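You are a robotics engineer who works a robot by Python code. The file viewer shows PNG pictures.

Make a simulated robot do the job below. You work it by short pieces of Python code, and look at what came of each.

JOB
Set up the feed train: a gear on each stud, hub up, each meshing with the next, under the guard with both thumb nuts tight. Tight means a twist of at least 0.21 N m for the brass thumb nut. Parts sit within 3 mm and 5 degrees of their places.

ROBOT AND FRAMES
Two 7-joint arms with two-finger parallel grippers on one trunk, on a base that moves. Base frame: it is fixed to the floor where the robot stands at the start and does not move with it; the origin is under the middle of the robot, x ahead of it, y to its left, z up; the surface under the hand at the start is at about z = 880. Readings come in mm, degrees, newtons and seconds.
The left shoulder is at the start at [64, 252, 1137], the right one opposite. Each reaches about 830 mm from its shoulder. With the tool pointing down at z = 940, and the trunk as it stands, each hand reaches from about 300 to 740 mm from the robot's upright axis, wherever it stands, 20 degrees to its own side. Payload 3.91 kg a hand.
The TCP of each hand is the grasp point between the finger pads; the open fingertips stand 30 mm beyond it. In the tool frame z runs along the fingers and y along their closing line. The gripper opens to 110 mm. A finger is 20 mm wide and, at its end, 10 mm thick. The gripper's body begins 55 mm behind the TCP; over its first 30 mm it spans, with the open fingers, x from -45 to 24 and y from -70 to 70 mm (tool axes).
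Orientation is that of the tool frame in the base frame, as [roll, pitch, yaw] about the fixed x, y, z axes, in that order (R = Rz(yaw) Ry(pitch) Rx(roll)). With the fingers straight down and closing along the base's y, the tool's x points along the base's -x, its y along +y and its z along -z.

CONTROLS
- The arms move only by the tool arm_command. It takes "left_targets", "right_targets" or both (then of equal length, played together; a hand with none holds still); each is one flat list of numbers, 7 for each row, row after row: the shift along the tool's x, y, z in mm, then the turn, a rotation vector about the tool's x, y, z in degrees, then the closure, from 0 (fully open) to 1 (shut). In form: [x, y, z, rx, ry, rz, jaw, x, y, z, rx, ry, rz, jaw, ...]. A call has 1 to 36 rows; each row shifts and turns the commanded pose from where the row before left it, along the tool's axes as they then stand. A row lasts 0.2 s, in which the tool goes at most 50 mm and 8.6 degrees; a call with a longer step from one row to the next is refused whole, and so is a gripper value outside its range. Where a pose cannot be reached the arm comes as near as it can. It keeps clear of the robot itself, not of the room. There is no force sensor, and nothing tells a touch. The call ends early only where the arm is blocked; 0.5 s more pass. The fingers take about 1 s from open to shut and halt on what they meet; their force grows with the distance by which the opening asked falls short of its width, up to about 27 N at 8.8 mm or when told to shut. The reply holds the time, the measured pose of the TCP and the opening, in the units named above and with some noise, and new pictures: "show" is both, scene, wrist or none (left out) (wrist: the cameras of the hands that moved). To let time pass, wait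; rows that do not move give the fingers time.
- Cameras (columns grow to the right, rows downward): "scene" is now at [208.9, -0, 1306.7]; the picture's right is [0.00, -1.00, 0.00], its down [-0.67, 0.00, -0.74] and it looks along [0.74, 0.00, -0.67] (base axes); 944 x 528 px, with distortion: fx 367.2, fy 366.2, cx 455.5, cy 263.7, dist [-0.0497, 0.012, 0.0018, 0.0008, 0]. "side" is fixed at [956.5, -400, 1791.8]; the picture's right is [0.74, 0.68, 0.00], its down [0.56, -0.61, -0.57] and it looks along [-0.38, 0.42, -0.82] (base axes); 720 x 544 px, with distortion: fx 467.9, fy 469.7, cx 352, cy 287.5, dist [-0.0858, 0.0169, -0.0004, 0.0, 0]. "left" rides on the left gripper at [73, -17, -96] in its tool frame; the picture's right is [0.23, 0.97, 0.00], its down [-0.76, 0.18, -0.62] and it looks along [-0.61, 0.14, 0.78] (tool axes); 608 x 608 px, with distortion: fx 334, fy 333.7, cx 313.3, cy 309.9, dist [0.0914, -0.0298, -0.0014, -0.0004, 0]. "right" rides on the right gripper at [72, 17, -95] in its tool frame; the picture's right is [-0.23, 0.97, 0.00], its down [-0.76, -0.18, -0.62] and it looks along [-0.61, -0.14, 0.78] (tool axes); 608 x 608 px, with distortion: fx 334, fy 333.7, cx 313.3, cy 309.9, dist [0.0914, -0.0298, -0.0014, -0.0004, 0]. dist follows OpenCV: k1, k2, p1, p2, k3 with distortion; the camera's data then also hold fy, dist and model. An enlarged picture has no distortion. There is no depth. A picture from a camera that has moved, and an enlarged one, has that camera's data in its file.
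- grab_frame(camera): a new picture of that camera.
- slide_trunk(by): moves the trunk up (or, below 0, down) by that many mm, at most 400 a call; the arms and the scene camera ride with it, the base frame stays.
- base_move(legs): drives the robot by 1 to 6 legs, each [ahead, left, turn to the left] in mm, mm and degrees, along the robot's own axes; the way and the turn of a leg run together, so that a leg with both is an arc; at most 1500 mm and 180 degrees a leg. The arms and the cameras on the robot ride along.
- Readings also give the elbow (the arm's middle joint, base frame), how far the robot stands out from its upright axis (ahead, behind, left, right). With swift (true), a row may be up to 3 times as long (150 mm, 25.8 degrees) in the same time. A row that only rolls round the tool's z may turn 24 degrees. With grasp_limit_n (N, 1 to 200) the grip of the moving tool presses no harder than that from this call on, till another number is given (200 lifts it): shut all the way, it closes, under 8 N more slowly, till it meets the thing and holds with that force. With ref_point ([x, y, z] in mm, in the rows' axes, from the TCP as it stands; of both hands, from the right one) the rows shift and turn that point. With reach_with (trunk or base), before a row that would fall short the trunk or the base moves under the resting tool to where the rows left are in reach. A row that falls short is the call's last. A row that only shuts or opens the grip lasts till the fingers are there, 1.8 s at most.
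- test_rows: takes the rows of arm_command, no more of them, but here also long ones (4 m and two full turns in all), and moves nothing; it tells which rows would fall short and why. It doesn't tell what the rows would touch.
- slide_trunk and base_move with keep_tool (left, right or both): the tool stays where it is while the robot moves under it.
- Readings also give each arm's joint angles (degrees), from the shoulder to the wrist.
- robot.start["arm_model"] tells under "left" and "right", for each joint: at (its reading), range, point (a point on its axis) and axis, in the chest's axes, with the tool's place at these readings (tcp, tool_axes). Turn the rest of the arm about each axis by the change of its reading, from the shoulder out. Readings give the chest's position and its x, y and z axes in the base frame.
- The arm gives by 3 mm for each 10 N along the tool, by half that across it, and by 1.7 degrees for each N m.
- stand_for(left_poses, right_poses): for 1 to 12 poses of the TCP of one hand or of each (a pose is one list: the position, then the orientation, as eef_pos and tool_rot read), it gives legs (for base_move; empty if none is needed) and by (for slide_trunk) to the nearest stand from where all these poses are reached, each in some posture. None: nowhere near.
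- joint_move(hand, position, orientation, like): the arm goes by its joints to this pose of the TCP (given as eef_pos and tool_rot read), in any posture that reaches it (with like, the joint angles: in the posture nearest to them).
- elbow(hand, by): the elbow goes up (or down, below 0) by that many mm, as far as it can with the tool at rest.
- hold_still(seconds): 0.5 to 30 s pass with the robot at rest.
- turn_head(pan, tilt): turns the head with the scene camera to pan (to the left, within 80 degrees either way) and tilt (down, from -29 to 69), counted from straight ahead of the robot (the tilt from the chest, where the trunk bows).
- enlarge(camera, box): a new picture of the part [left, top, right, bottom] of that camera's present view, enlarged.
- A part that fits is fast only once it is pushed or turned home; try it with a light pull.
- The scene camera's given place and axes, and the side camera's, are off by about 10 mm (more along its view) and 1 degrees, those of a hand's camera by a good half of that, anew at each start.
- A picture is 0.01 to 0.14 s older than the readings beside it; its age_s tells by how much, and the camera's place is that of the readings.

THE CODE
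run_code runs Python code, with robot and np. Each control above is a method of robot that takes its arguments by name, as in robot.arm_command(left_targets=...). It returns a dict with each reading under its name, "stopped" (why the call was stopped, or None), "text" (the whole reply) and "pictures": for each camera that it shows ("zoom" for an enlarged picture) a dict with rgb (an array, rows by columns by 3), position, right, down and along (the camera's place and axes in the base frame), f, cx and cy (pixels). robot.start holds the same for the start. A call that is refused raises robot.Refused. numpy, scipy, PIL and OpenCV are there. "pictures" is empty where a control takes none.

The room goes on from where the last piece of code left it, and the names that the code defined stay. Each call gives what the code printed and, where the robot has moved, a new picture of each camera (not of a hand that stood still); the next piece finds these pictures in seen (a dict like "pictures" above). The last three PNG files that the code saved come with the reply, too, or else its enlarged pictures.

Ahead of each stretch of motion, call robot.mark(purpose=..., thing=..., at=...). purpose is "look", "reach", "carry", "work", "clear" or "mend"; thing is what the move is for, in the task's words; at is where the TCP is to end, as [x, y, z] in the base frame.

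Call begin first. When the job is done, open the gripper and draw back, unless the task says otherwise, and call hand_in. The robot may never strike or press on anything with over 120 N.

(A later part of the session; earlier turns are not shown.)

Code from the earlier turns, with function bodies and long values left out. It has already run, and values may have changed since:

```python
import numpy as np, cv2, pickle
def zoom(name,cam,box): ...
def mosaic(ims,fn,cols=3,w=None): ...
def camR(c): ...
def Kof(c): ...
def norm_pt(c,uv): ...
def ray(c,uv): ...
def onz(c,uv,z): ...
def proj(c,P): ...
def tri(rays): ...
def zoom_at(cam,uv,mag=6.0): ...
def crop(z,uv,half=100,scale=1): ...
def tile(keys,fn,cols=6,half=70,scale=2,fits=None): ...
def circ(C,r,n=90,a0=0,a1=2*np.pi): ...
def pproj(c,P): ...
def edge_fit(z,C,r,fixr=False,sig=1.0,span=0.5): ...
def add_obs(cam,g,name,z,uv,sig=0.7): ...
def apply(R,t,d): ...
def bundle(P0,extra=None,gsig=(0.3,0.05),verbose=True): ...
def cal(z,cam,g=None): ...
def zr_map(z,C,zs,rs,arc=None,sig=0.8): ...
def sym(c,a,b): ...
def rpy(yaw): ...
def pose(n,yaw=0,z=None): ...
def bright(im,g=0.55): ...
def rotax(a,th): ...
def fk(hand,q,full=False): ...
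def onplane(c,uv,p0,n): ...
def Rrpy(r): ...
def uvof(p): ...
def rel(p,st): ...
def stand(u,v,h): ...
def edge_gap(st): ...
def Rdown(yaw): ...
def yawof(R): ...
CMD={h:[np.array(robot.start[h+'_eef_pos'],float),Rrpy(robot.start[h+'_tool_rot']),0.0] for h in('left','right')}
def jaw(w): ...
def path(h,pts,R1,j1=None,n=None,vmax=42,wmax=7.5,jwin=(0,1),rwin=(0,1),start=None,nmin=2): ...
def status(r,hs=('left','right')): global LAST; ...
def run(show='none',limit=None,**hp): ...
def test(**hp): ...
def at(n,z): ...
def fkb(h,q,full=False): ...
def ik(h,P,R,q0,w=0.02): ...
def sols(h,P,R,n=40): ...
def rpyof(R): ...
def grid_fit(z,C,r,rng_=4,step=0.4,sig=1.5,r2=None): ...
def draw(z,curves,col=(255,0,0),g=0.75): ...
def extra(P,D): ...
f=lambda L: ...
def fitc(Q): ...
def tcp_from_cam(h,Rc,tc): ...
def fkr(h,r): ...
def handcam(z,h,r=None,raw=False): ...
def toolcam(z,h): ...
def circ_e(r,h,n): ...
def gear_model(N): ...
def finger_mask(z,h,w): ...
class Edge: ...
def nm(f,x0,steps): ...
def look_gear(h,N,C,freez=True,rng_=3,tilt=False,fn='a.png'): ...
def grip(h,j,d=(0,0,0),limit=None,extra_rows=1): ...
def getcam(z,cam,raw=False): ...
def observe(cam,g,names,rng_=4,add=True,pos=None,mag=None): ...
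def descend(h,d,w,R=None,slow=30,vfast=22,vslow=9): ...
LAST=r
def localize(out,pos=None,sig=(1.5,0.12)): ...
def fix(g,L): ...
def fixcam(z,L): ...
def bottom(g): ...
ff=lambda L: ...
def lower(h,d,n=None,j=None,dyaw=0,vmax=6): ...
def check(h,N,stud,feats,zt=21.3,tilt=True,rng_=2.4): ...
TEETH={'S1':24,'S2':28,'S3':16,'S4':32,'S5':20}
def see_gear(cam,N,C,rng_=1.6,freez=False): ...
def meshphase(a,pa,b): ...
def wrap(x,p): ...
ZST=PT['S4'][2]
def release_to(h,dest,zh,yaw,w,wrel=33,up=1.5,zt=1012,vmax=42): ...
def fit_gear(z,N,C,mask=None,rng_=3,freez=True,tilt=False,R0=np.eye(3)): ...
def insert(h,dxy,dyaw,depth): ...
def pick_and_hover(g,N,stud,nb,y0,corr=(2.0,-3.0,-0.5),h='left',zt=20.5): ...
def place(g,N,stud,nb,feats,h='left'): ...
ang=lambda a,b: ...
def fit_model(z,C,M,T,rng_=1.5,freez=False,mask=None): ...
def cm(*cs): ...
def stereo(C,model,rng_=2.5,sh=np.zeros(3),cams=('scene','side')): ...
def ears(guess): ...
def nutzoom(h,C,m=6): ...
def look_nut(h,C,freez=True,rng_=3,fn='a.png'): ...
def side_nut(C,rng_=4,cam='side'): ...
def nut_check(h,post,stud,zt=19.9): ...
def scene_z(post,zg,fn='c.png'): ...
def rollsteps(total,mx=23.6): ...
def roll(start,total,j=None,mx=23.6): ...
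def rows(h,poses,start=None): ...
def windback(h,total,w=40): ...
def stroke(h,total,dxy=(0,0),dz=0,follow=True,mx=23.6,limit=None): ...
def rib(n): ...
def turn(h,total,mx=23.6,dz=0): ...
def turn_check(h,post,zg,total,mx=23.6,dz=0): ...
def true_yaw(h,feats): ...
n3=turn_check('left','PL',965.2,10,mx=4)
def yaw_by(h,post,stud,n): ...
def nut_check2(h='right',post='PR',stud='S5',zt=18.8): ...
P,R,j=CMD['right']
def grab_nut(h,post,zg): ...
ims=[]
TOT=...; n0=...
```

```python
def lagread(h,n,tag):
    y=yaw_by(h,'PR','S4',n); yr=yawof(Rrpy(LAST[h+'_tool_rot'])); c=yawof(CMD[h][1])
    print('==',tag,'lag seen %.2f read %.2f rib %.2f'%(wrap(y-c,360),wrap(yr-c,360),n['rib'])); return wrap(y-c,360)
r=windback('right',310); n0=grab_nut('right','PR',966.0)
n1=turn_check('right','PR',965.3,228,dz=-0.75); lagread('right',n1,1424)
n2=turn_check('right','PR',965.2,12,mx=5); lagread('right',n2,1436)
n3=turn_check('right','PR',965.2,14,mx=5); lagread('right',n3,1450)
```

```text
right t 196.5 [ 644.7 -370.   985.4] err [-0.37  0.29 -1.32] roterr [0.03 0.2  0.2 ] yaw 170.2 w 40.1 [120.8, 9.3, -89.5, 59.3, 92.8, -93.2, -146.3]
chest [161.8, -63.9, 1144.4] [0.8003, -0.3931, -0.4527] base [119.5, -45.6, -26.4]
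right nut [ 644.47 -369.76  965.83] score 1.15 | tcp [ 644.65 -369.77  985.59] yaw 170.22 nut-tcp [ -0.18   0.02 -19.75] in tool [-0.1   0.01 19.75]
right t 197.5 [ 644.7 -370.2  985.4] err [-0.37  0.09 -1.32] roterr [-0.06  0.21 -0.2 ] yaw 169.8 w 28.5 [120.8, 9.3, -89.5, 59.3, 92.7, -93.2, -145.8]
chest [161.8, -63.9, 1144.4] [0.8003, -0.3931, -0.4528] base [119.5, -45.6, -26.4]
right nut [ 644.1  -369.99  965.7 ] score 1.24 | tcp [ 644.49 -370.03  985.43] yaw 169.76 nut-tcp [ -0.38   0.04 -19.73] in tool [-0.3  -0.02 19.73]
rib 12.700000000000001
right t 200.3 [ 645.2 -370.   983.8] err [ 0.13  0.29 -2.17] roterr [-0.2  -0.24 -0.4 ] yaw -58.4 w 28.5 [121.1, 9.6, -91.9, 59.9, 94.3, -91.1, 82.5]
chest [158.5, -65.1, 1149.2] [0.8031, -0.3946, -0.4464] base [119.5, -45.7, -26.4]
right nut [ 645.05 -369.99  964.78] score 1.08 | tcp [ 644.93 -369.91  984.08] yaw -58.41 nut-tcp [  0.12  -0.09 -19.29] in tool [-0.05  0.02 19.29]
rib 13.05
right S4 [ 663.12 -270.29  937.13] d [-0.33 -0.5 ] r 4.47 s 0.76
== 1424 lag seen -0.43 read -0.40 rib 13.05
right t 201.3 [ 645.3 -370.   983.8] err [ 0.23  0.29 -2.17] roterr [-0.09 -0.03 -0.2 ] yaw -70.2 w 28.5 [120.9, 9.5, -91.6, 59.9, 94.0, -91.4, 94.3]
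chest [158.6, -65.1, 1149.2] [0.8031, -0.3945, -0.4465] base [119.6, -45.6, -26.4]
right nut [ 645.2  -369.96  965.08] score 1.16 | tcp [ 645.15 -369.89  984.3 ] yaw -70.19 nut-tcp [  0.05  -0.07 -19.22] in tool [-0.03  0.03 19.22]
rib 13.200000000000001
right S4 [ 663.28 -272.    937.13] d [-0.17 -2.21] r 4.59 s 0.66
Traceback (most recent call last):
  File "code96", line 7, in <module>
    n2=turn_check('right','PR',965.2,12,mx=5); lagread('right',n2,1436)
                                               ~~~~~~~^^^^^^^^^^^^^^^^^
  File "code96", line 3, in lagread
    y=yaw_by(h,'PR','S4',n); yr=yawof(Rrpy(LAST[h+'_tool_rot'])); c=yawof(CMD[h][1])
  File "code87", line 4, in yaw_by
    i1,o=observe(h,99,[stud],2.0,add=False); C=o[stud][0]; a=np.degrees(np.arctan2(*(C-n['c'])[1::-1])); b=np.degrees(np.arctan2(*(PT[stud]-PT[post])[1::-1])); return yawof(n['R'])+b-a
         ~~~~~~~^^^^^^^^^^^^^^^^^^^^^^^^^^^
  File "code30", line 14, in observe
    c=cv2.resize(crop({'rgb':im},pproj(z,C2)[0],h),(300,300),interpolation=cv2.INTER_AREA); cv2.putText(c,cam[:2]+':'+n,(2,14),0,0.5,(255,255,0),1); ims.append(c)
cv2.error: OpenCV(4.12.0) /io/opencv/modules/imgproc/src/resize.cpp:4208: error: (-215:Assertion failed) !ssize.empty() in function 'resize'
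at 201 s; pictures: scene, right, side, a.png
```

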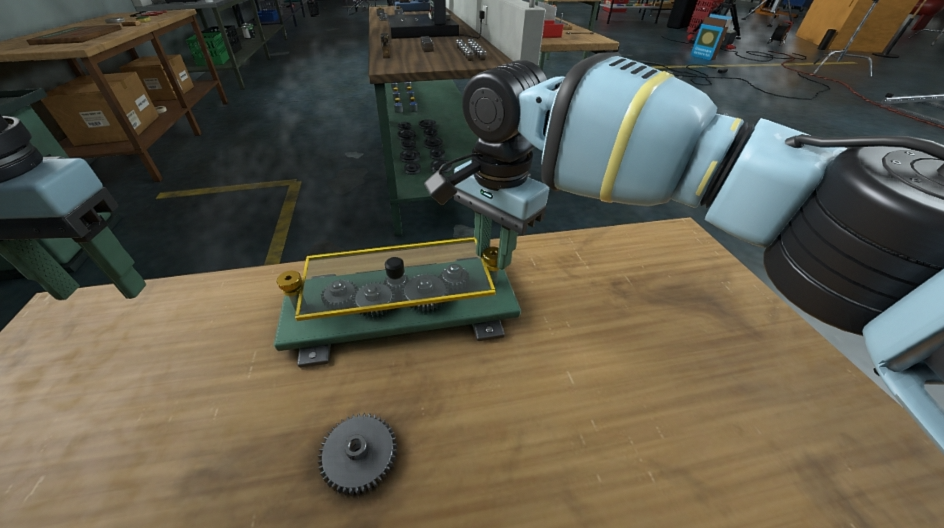

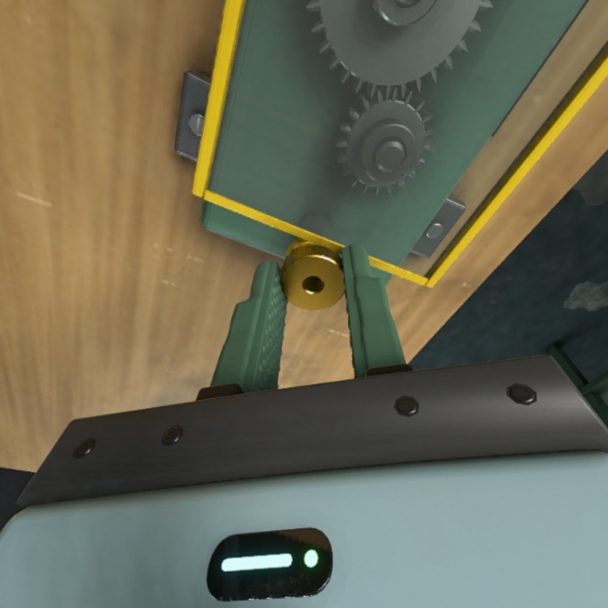

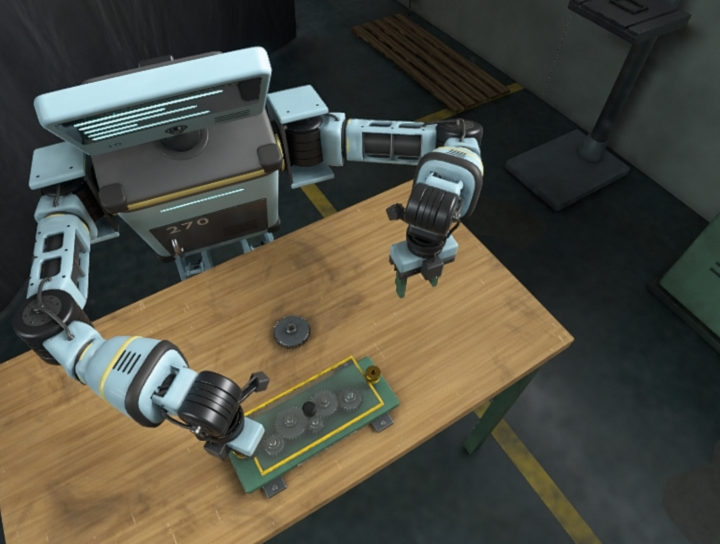

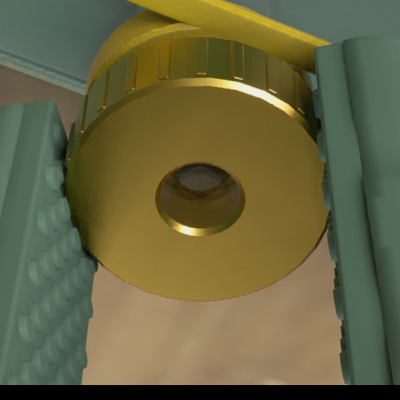

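```python
def lagread(h,n,tag):
    y=yaw_by(h,'PR','S5',n); yr=yawof(Rrpy(LAST[h+'_tool_rot'])); c=yawof(CMD[h][1])
    print('==',tag,'lag seen %.2f read %.2f rib %.2f'%(wrap(y-c,360),wrap(yr-c,360),n['rib'])); return wrap(y-c,360)
lagread('right',n2,1436)
n3=turn_check('right','PR',965.2,14,mx=5); lagread('right',n3,1450)
n4=turn_check('right','PR',965.2,10,mx=4); lagread('right',n4,1460)
```

```text
right S5 [ 671.53 -321.43  937.14] d [-0.19 -0.26] r 4.47 s 0.79
== 1436 lag seen -0.22 read -0.20 rib 13.20
right t 202.4 [ 645.4 -370.   983.7] err [ 0.33  0.29 -2.27] roterr [-0.2  -0.02  0.3 ] yaw -83.7 w 28.5 [123.1, 9.4, -93.9, 59.9, 96.5, -90.6, 107.8]
chest [159.2, -64.8, 1144.1] [0.7998, -0.3929, -0.4539] base [119.5, -45.6, -26.4]
right nut [ 644.92 -369.89  964.95] score 1.23 | tcp [ 644.87 -369.91  983.98] yaw -83.74 nut-tcp [  0.05   0.02 -19.04] in tool [ 0.07  0.05 19.04]
rib 13.05
right S5 [ 671.15 -321.35  937.14] d [-0.57 -0.19] r 4.46 s 0.81
== 1450 lag seen 0.13 read 0.30 rib 13.05
right t 203.4 [ 645.4 -369.9  983.7] err [ 0.33  0.39 -2.27] roterr [-0.3   0.02  0.9 ] yaw -93.1 w 28.5 [123.0, 9.4, -93.7, 59.9, 96.3, -90.8, 117.4]
chest [159.2, -64.8, 1144.1] [0.7998, -0.3929, -0.4539] base [119.5, -45.6, -26.4]
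right nut [ 644.95 -369.98  964.71] score 1.17 | tcp [ 644.96 -369.7   984.11] yaw -93.19 nut-tcp [ -0.01  -0.28 -19.4 ] in tool [-0.19  0.01 19.4 ]
rib 12.65
right S5 [ 671.25 -321.29  937.14] d [-0.46 -0.12] r 4.46 s 0.81
== 1460 lag seen 0.67 read 0.90 rib 12.65
at 203 s; pictures: scene, right, side, a.png
```

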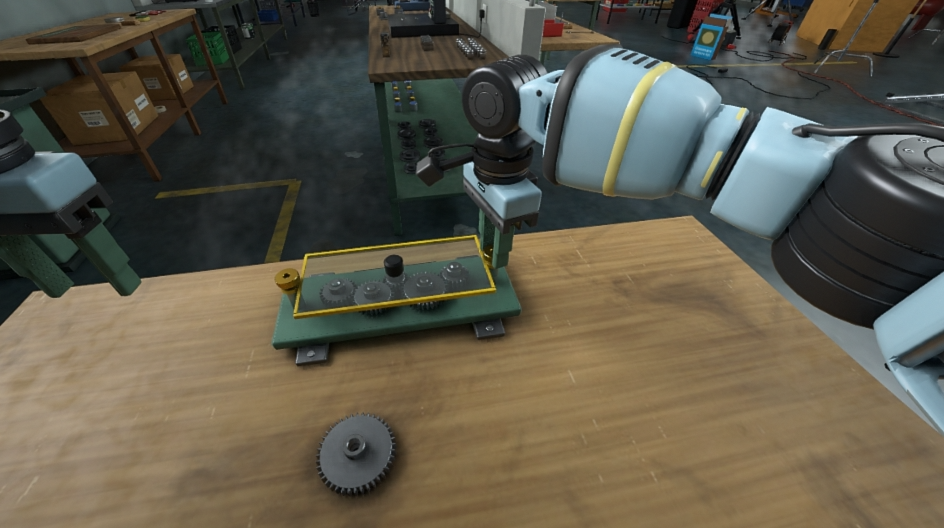

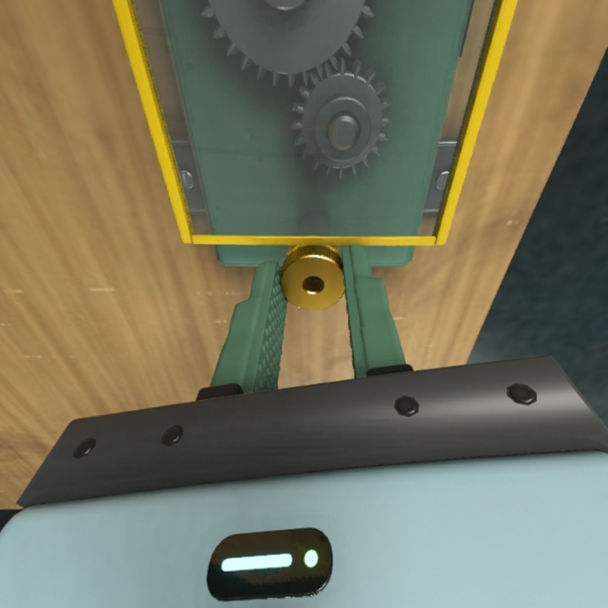

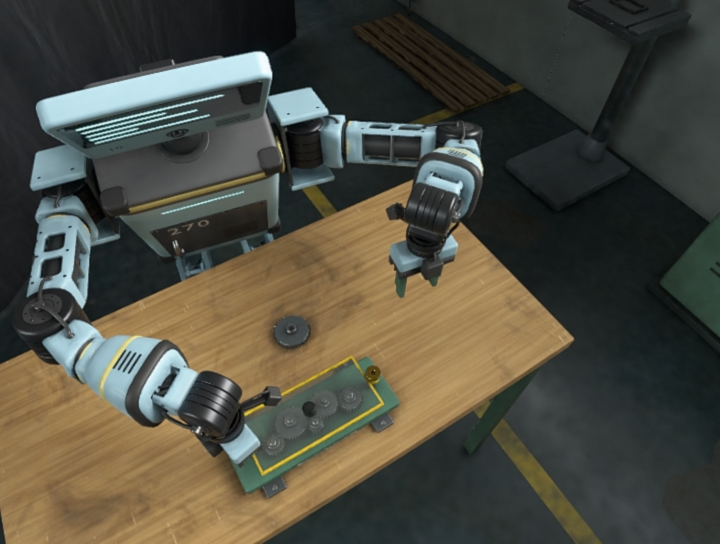

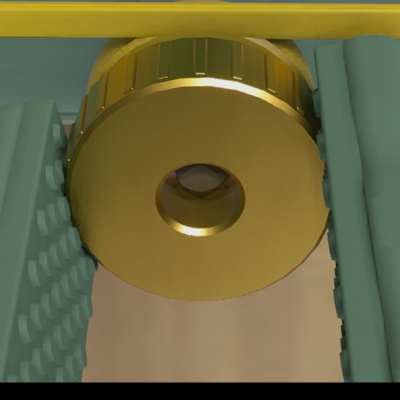

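```python
la=lagread('right',n4,'held')
robot.mark(purpose='clear',thing='thumb nut',at=[500.0,-400.0,1075.0])
P,R,j=CMD['right']; r=run(right=[[P,R,jaw(41)],[P,R,jaw(41)]])
n5=look_nut('right',at('PR',965.2)); n5['rib']=rib(n5); lb=lagread('right',n5,'open')
print('spring-back %.2f deg -> %.2f N m; knurl shift %.2f'%(la-lb,(la-lb)/1.7,wrap(n5['rib']-n4['rib'],15)))
```

```text
right S5 [ 671.25 -321.29  937.14] d [-0.46 -0.12] r 4.46 s 0.80
== held lag seen 0.67 read 0.90 rib 12.65
right t 204.1 [ 645.4 -369.9  983.7] err [ 0.33  0.39 -2.27] roterr [-0.2   0.01 -0.3 ] yaw -94.3 w 41.4 [123.0, 9.4, -93.7, 59.8, 96.3, -90.8, 118.4]
chest [159.2, -64.8, 1144.1] [0.7998, -0.3929, -0.4539] base [119.5, -45.6, -26.4]
right nut [ 645.04 -370.01  964.67] score 1.25 | tcp [ 645.02 -369.8   984.06] yaw -94.35 nut-tcp [  0.02  -0.21 -19.39] in tool [-0.13  0.04 19.39]
right S5 [ 671.35 -321.32  937.14] d [-0.37 -0.15] r 4.46 s 0.84
== open lag seen -0.48 read -0.30 rib 11.60
spring-back 1.15 deg -> 0.68 N m; knurl shift -1.05
at 204 s; pictures: scene, right, side, a.png
```

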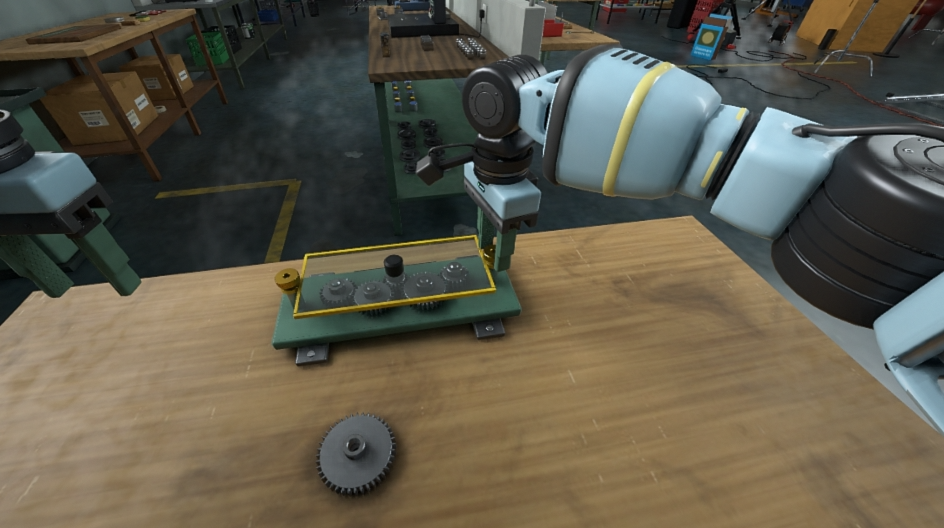

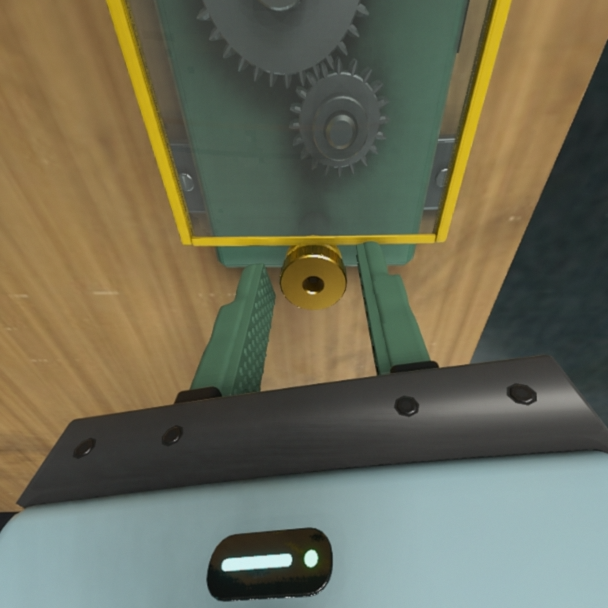

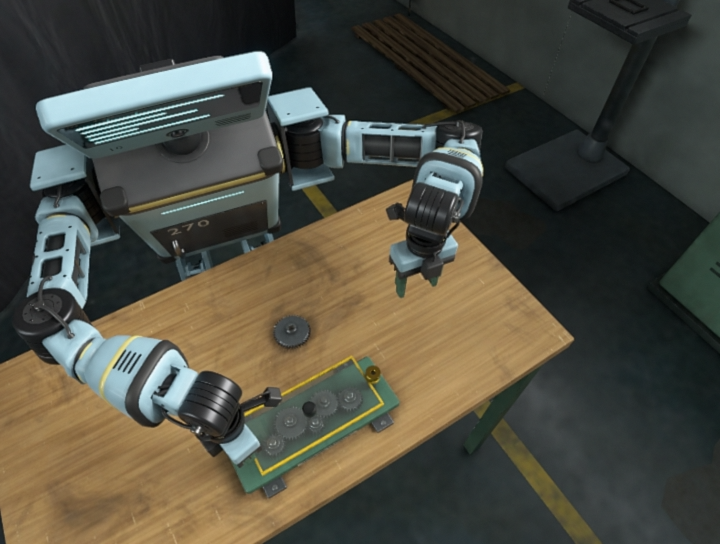

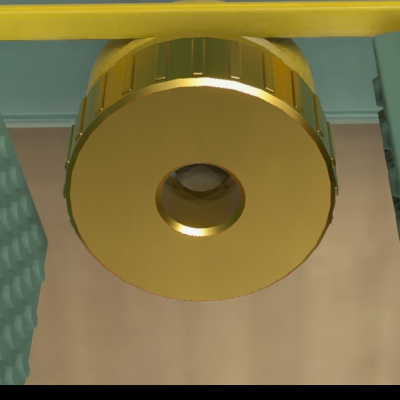

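```python
robot.mark(purpose='clear', thing='thumb nut', at=[500,-400,1075])
P=CMD['right'][0]
print(P)
r=run(right=path('right',[P+np.array([0,0,70]),np.array([500,-400,1075.])],Rdown(-30),jaw(60),jwin=(0.25,1),rwin=(0.2,1)))
try:
    print(r['text'][:1500])
except Exception as e: print(r)
```

```text
[ 645.07 -370.29  985.97]
right t 207.5 [ 500.1 -399.4 1072.9] err [ 0.1  0.6 -2.1] roterr [-0.1  -0.17 -0.1 ] yaw -30.1 w 59.5 [128.7, 34.1, -85.1, 98.7, 101.7, -99.9, 69.8]
chest [158.3, -64.1, 1148.6] [0.8031, -0.3946, -0.4464] base [119.6, -45.6, -26.4]
time: 207.5
left_eef_pos: [686.3, 62.2, 1074.5]
left_tool_rot: [-179.8, -0.1, 155.4]
left_width: 60.3
left_joint angles: [124.1, 62.9, -77.7, 106.9, 99.3, -107.0, 47.3]
left_elbow: [567.1, 331.1, 1172.4]
right_eef_pos: [500.1, -399.4, 1072.9]
right_tool_rot: [-180.0, 0.2, 149.9]
right_width: 59.5
right_joint angles: [128.7, 34.1, -85.1, 98.7, 101.7, -99.9, 69.8]
right_elbow: [246.5, -570.6, 1202.6]
right joints allow a turn about the tool's z of: [100.0, -240.0]
trunk travel left (down, up): [-401.0, 114.0]
robot x, y, heading: [119.6, -45.6, -26.4]
stands out: [546.0, 290.0, 607.0, 481.0]
chest position: [158.3, -64.1, 1148.6]
chest axes: [[0.8031, -0.3946, -0.4464], [0.4409, 0.8975, -0.0001], [0.4007, -0.1968, 0.8948]]
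head pan, tilt: [0.0, 42.1]
at 208 s; pictures: scene, right, side
```

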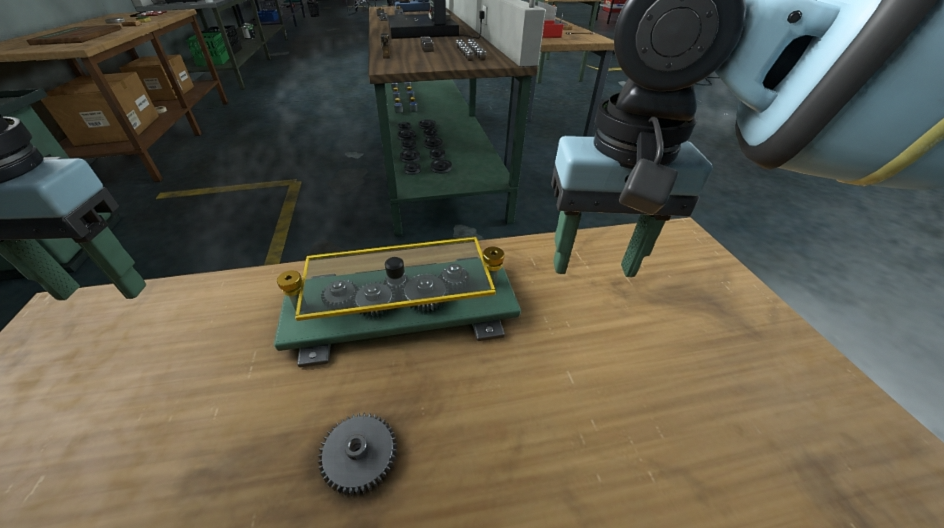

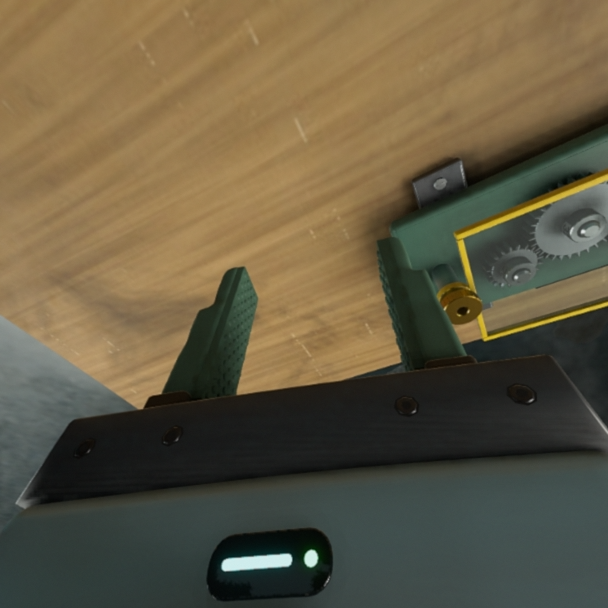

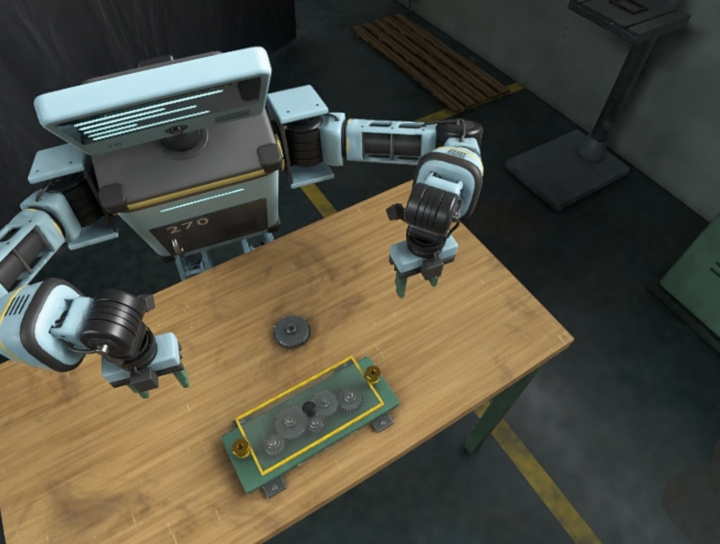

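```python
from PIL import Image
a=robot.enlarge(camera='scene',box=[265,215,535,375])['pictures']['zoom']['rgb']
b=robot.enlarge(camera='side',box=[210,335,410,505])['pictures']['zoom']['rgb']
Image.fromarray(np.clip((a/255.)**0.7*255,0,255).astype('uint8')).save('fin_a.png')
Image.fromarray(np.clip((b/255.)**0.7*255,0,255).astype('uint8')).save('fin_b.png')
import inspect
for p in ['PL','PR']:
    try: print(p, scene_z(p,965.2))
    except Exception as e: print('err',e)
```

```text
scene 28 [ 682.57 -199.04  933.13] d [-0.15  0.22  0.  ] phase 4.22 score 0.68
scene 32 [ 663.17 -269.85  933.13] d [-0.28 -0.06  0.  ] phase 6.65 score 0.61
PL nut top from scene 965.10 score 1.10
PL (np.float64(965.0999999999965), array([[[ 88,  83,  44],
        [ 88,  83,  44],
        [ 88,  83,  44],
        ...,
        [ 78,  76,  60],
        [ 78,  77,  61],
        [ 78,  77,  62]],

       [[ 88,  83,  44],
        [ 88,  83,  44],
        [ 88,  83,  44],
        ...,
        [ 78,  76,  60],
        [ 78,  77,  61],
        [ 78,  77,  61]],

       [[ 88,  84,  45],
        [ 88,  84,  45],
        [ 88,  84,  45],
        ...,
        [ 77,  76,  60],
        [ 77,  76,  60],
        [ 77,  76,  60]],

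       ...,

       [[155, 136, 105],
        [155, 136, 105],
        [155, 135, 105],
        ...,
        [ 81,  95,  90],
        [ 80,  94,  89],
        [ 80,  94,  89]],

       [[154, 135, 104],
        [154, 135, 104],
        [154, 135, 104],
        ...,
        [ 81,  95,  90],
        [ 80,  94,  89],
        [ 80,  94,  89]],

       [[154, 135, 104],
        [154, 135, 104],
        [154, 135, 104],
        ...,
        [ 81,  95,  90],
        [ 80,  94,  89],
        [ 80,  94,  89]]], shape=(780, 780, 3), dtype=uint8))
scene 28 [ 682.57 -199.04  933.13] d [-0.15  0.22  0.  ] phase 4.23 score 0.68
scene 32 [ 663.17 -269.85  933.13] d [-0.28 -0.07  0.  ] phase 6.64 score 0.61
PR nut top from scene 965.15 score 1.30
PR (np.float64(965.1499999999965), array([[[ 68,  75,  75],
        [ 68,  75,  75],
        [ 68,  75,  75],
        ...,
        [ 39,  55,  57],
        [ 39,  55,  57],
        [ 39,  55,  57]],

       [[ 68,  75,  75],
        [ 68,  75,  75],
        [ 68,  75,  75],
        ...,
        [ 39,  55,  57],
        [ 39,  55,  57],
        [ 39,  55,  57]],

       [[ 68,  75,  75],
        [ 68,  75,  75],
        [ 68,  75,  75],
        ...,
        [ 39,  55,  57],
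        [ 39,  55,  57],
        [ 39,  55,  57]],

       ...,

       [[ 73,  81,  78],
        [ 73,  81,  79],
        [ 73,  82,  79],
        ...,
        [111,  96,  71],
        [111,  96,  71],
        [111,  96,  71]],

       [[ 74,  82,  79],
        [ 74,  82,  79],
        [ 73,  82,  79],
        ...,
        [111,  96,  71],
        [111,  96,  71],
        [111,  96,  71]],

       [[ 75,  82,  79],
        [ 74,  82,  79],
        [ 74,  82,  79],
        ...,
        [111,  96,  71],
        [111,  96,  71],
        [111,  96,  71]]], shape=(780, 780, 3), dtype=uint8))
at 208 s; pictures: fin_a.png, fin_b.png, c.png
```

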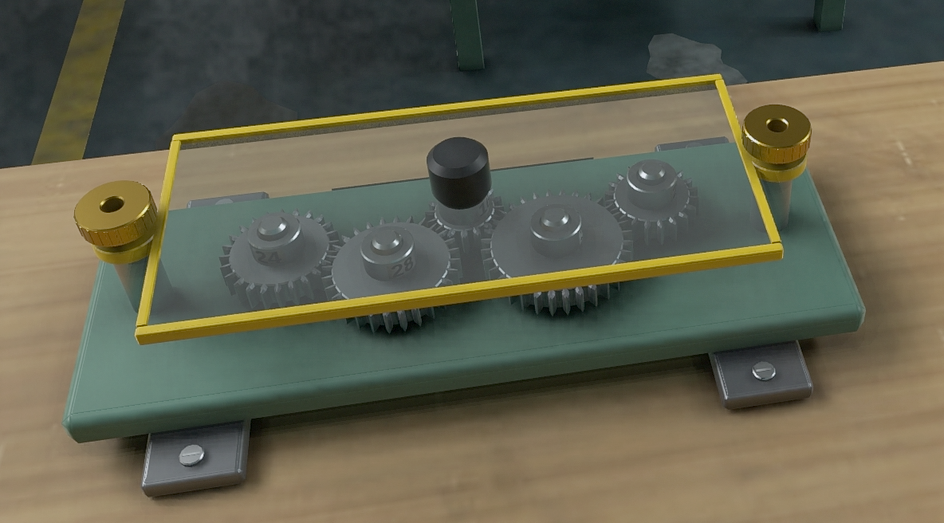

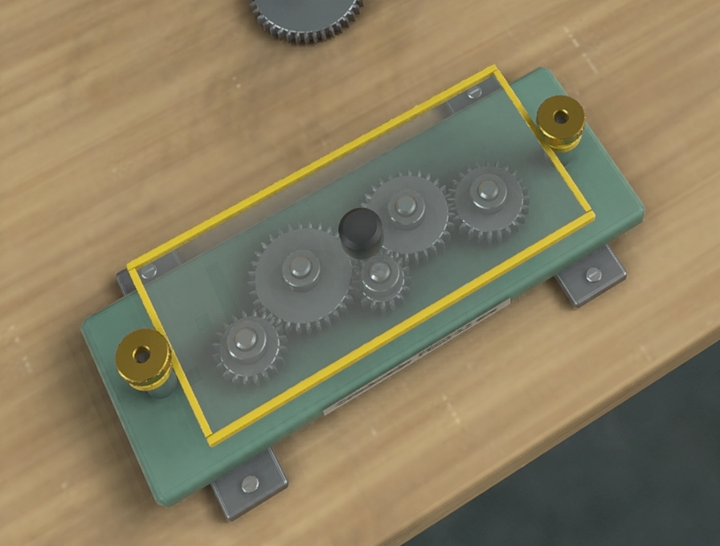

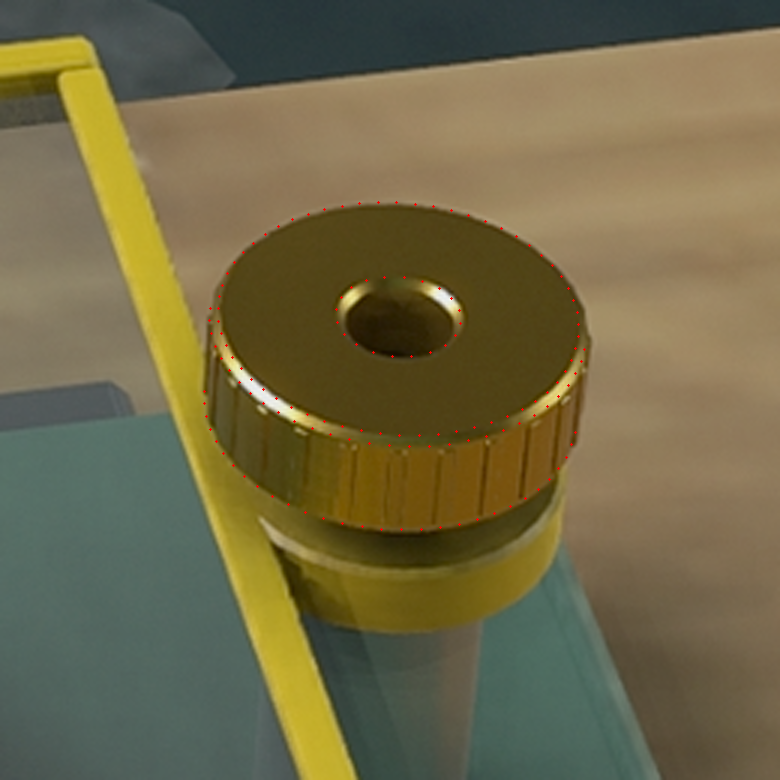

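```python
for s in ['S1','S2','S3','S4','S5']:
    try: _=see_gear('side',TEETH[s],at(s,ZST-4))
    except Exception as e: print(s,'err',e)
a=robot.start['pictures']['side']['rgb'][295:370,255:330]
b=robot.grab_frame(camera='side')['pictures']['side']['rgb'][295:370,255:330]
Image.fromarray(np.hstack([a,b])).resize((900,450),Image.BICUBIC).save('spare.png')
```

```text
side 24 [ 713.04 -156.93  933.13] d [-0.19  0.22  0.  ] phase 14.89 score 0.60
side 28 [ 682.78 -199.15  933.13] d [0.06 0.12 0.  ] phase 4.18 score 0.57
side 16 [ 700.7  -239.3   933.13] d [-0.03  0.18  0.  ] phase 2.07 score 0.61
side 32 [ 663.42 -269.87  933.13] d [-0.03 -0.08  0.  ] phase 6.66 score 0.59
side 20 [ 671.68 -321.01  933.13] d [-0.03  0.15  0.  ] phase 4.44 score 0.62
at 208 s; pictures: spare.png
```

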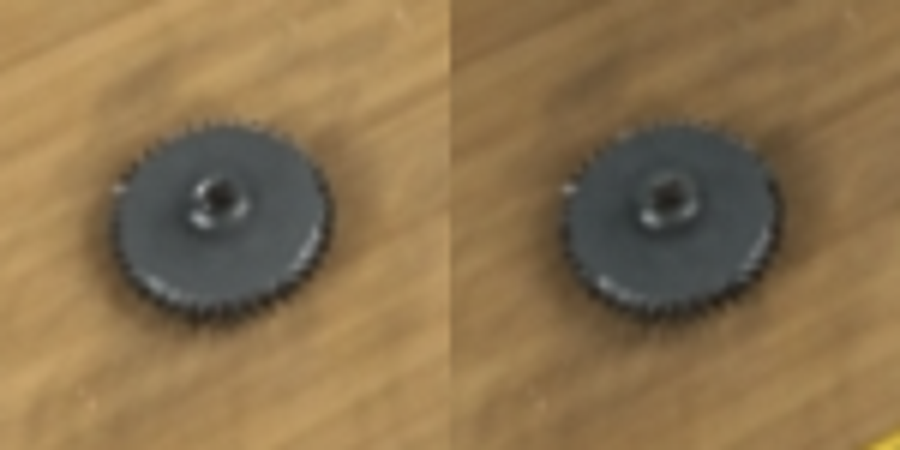

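Request:
hand_in()

```text
Handed in.
```

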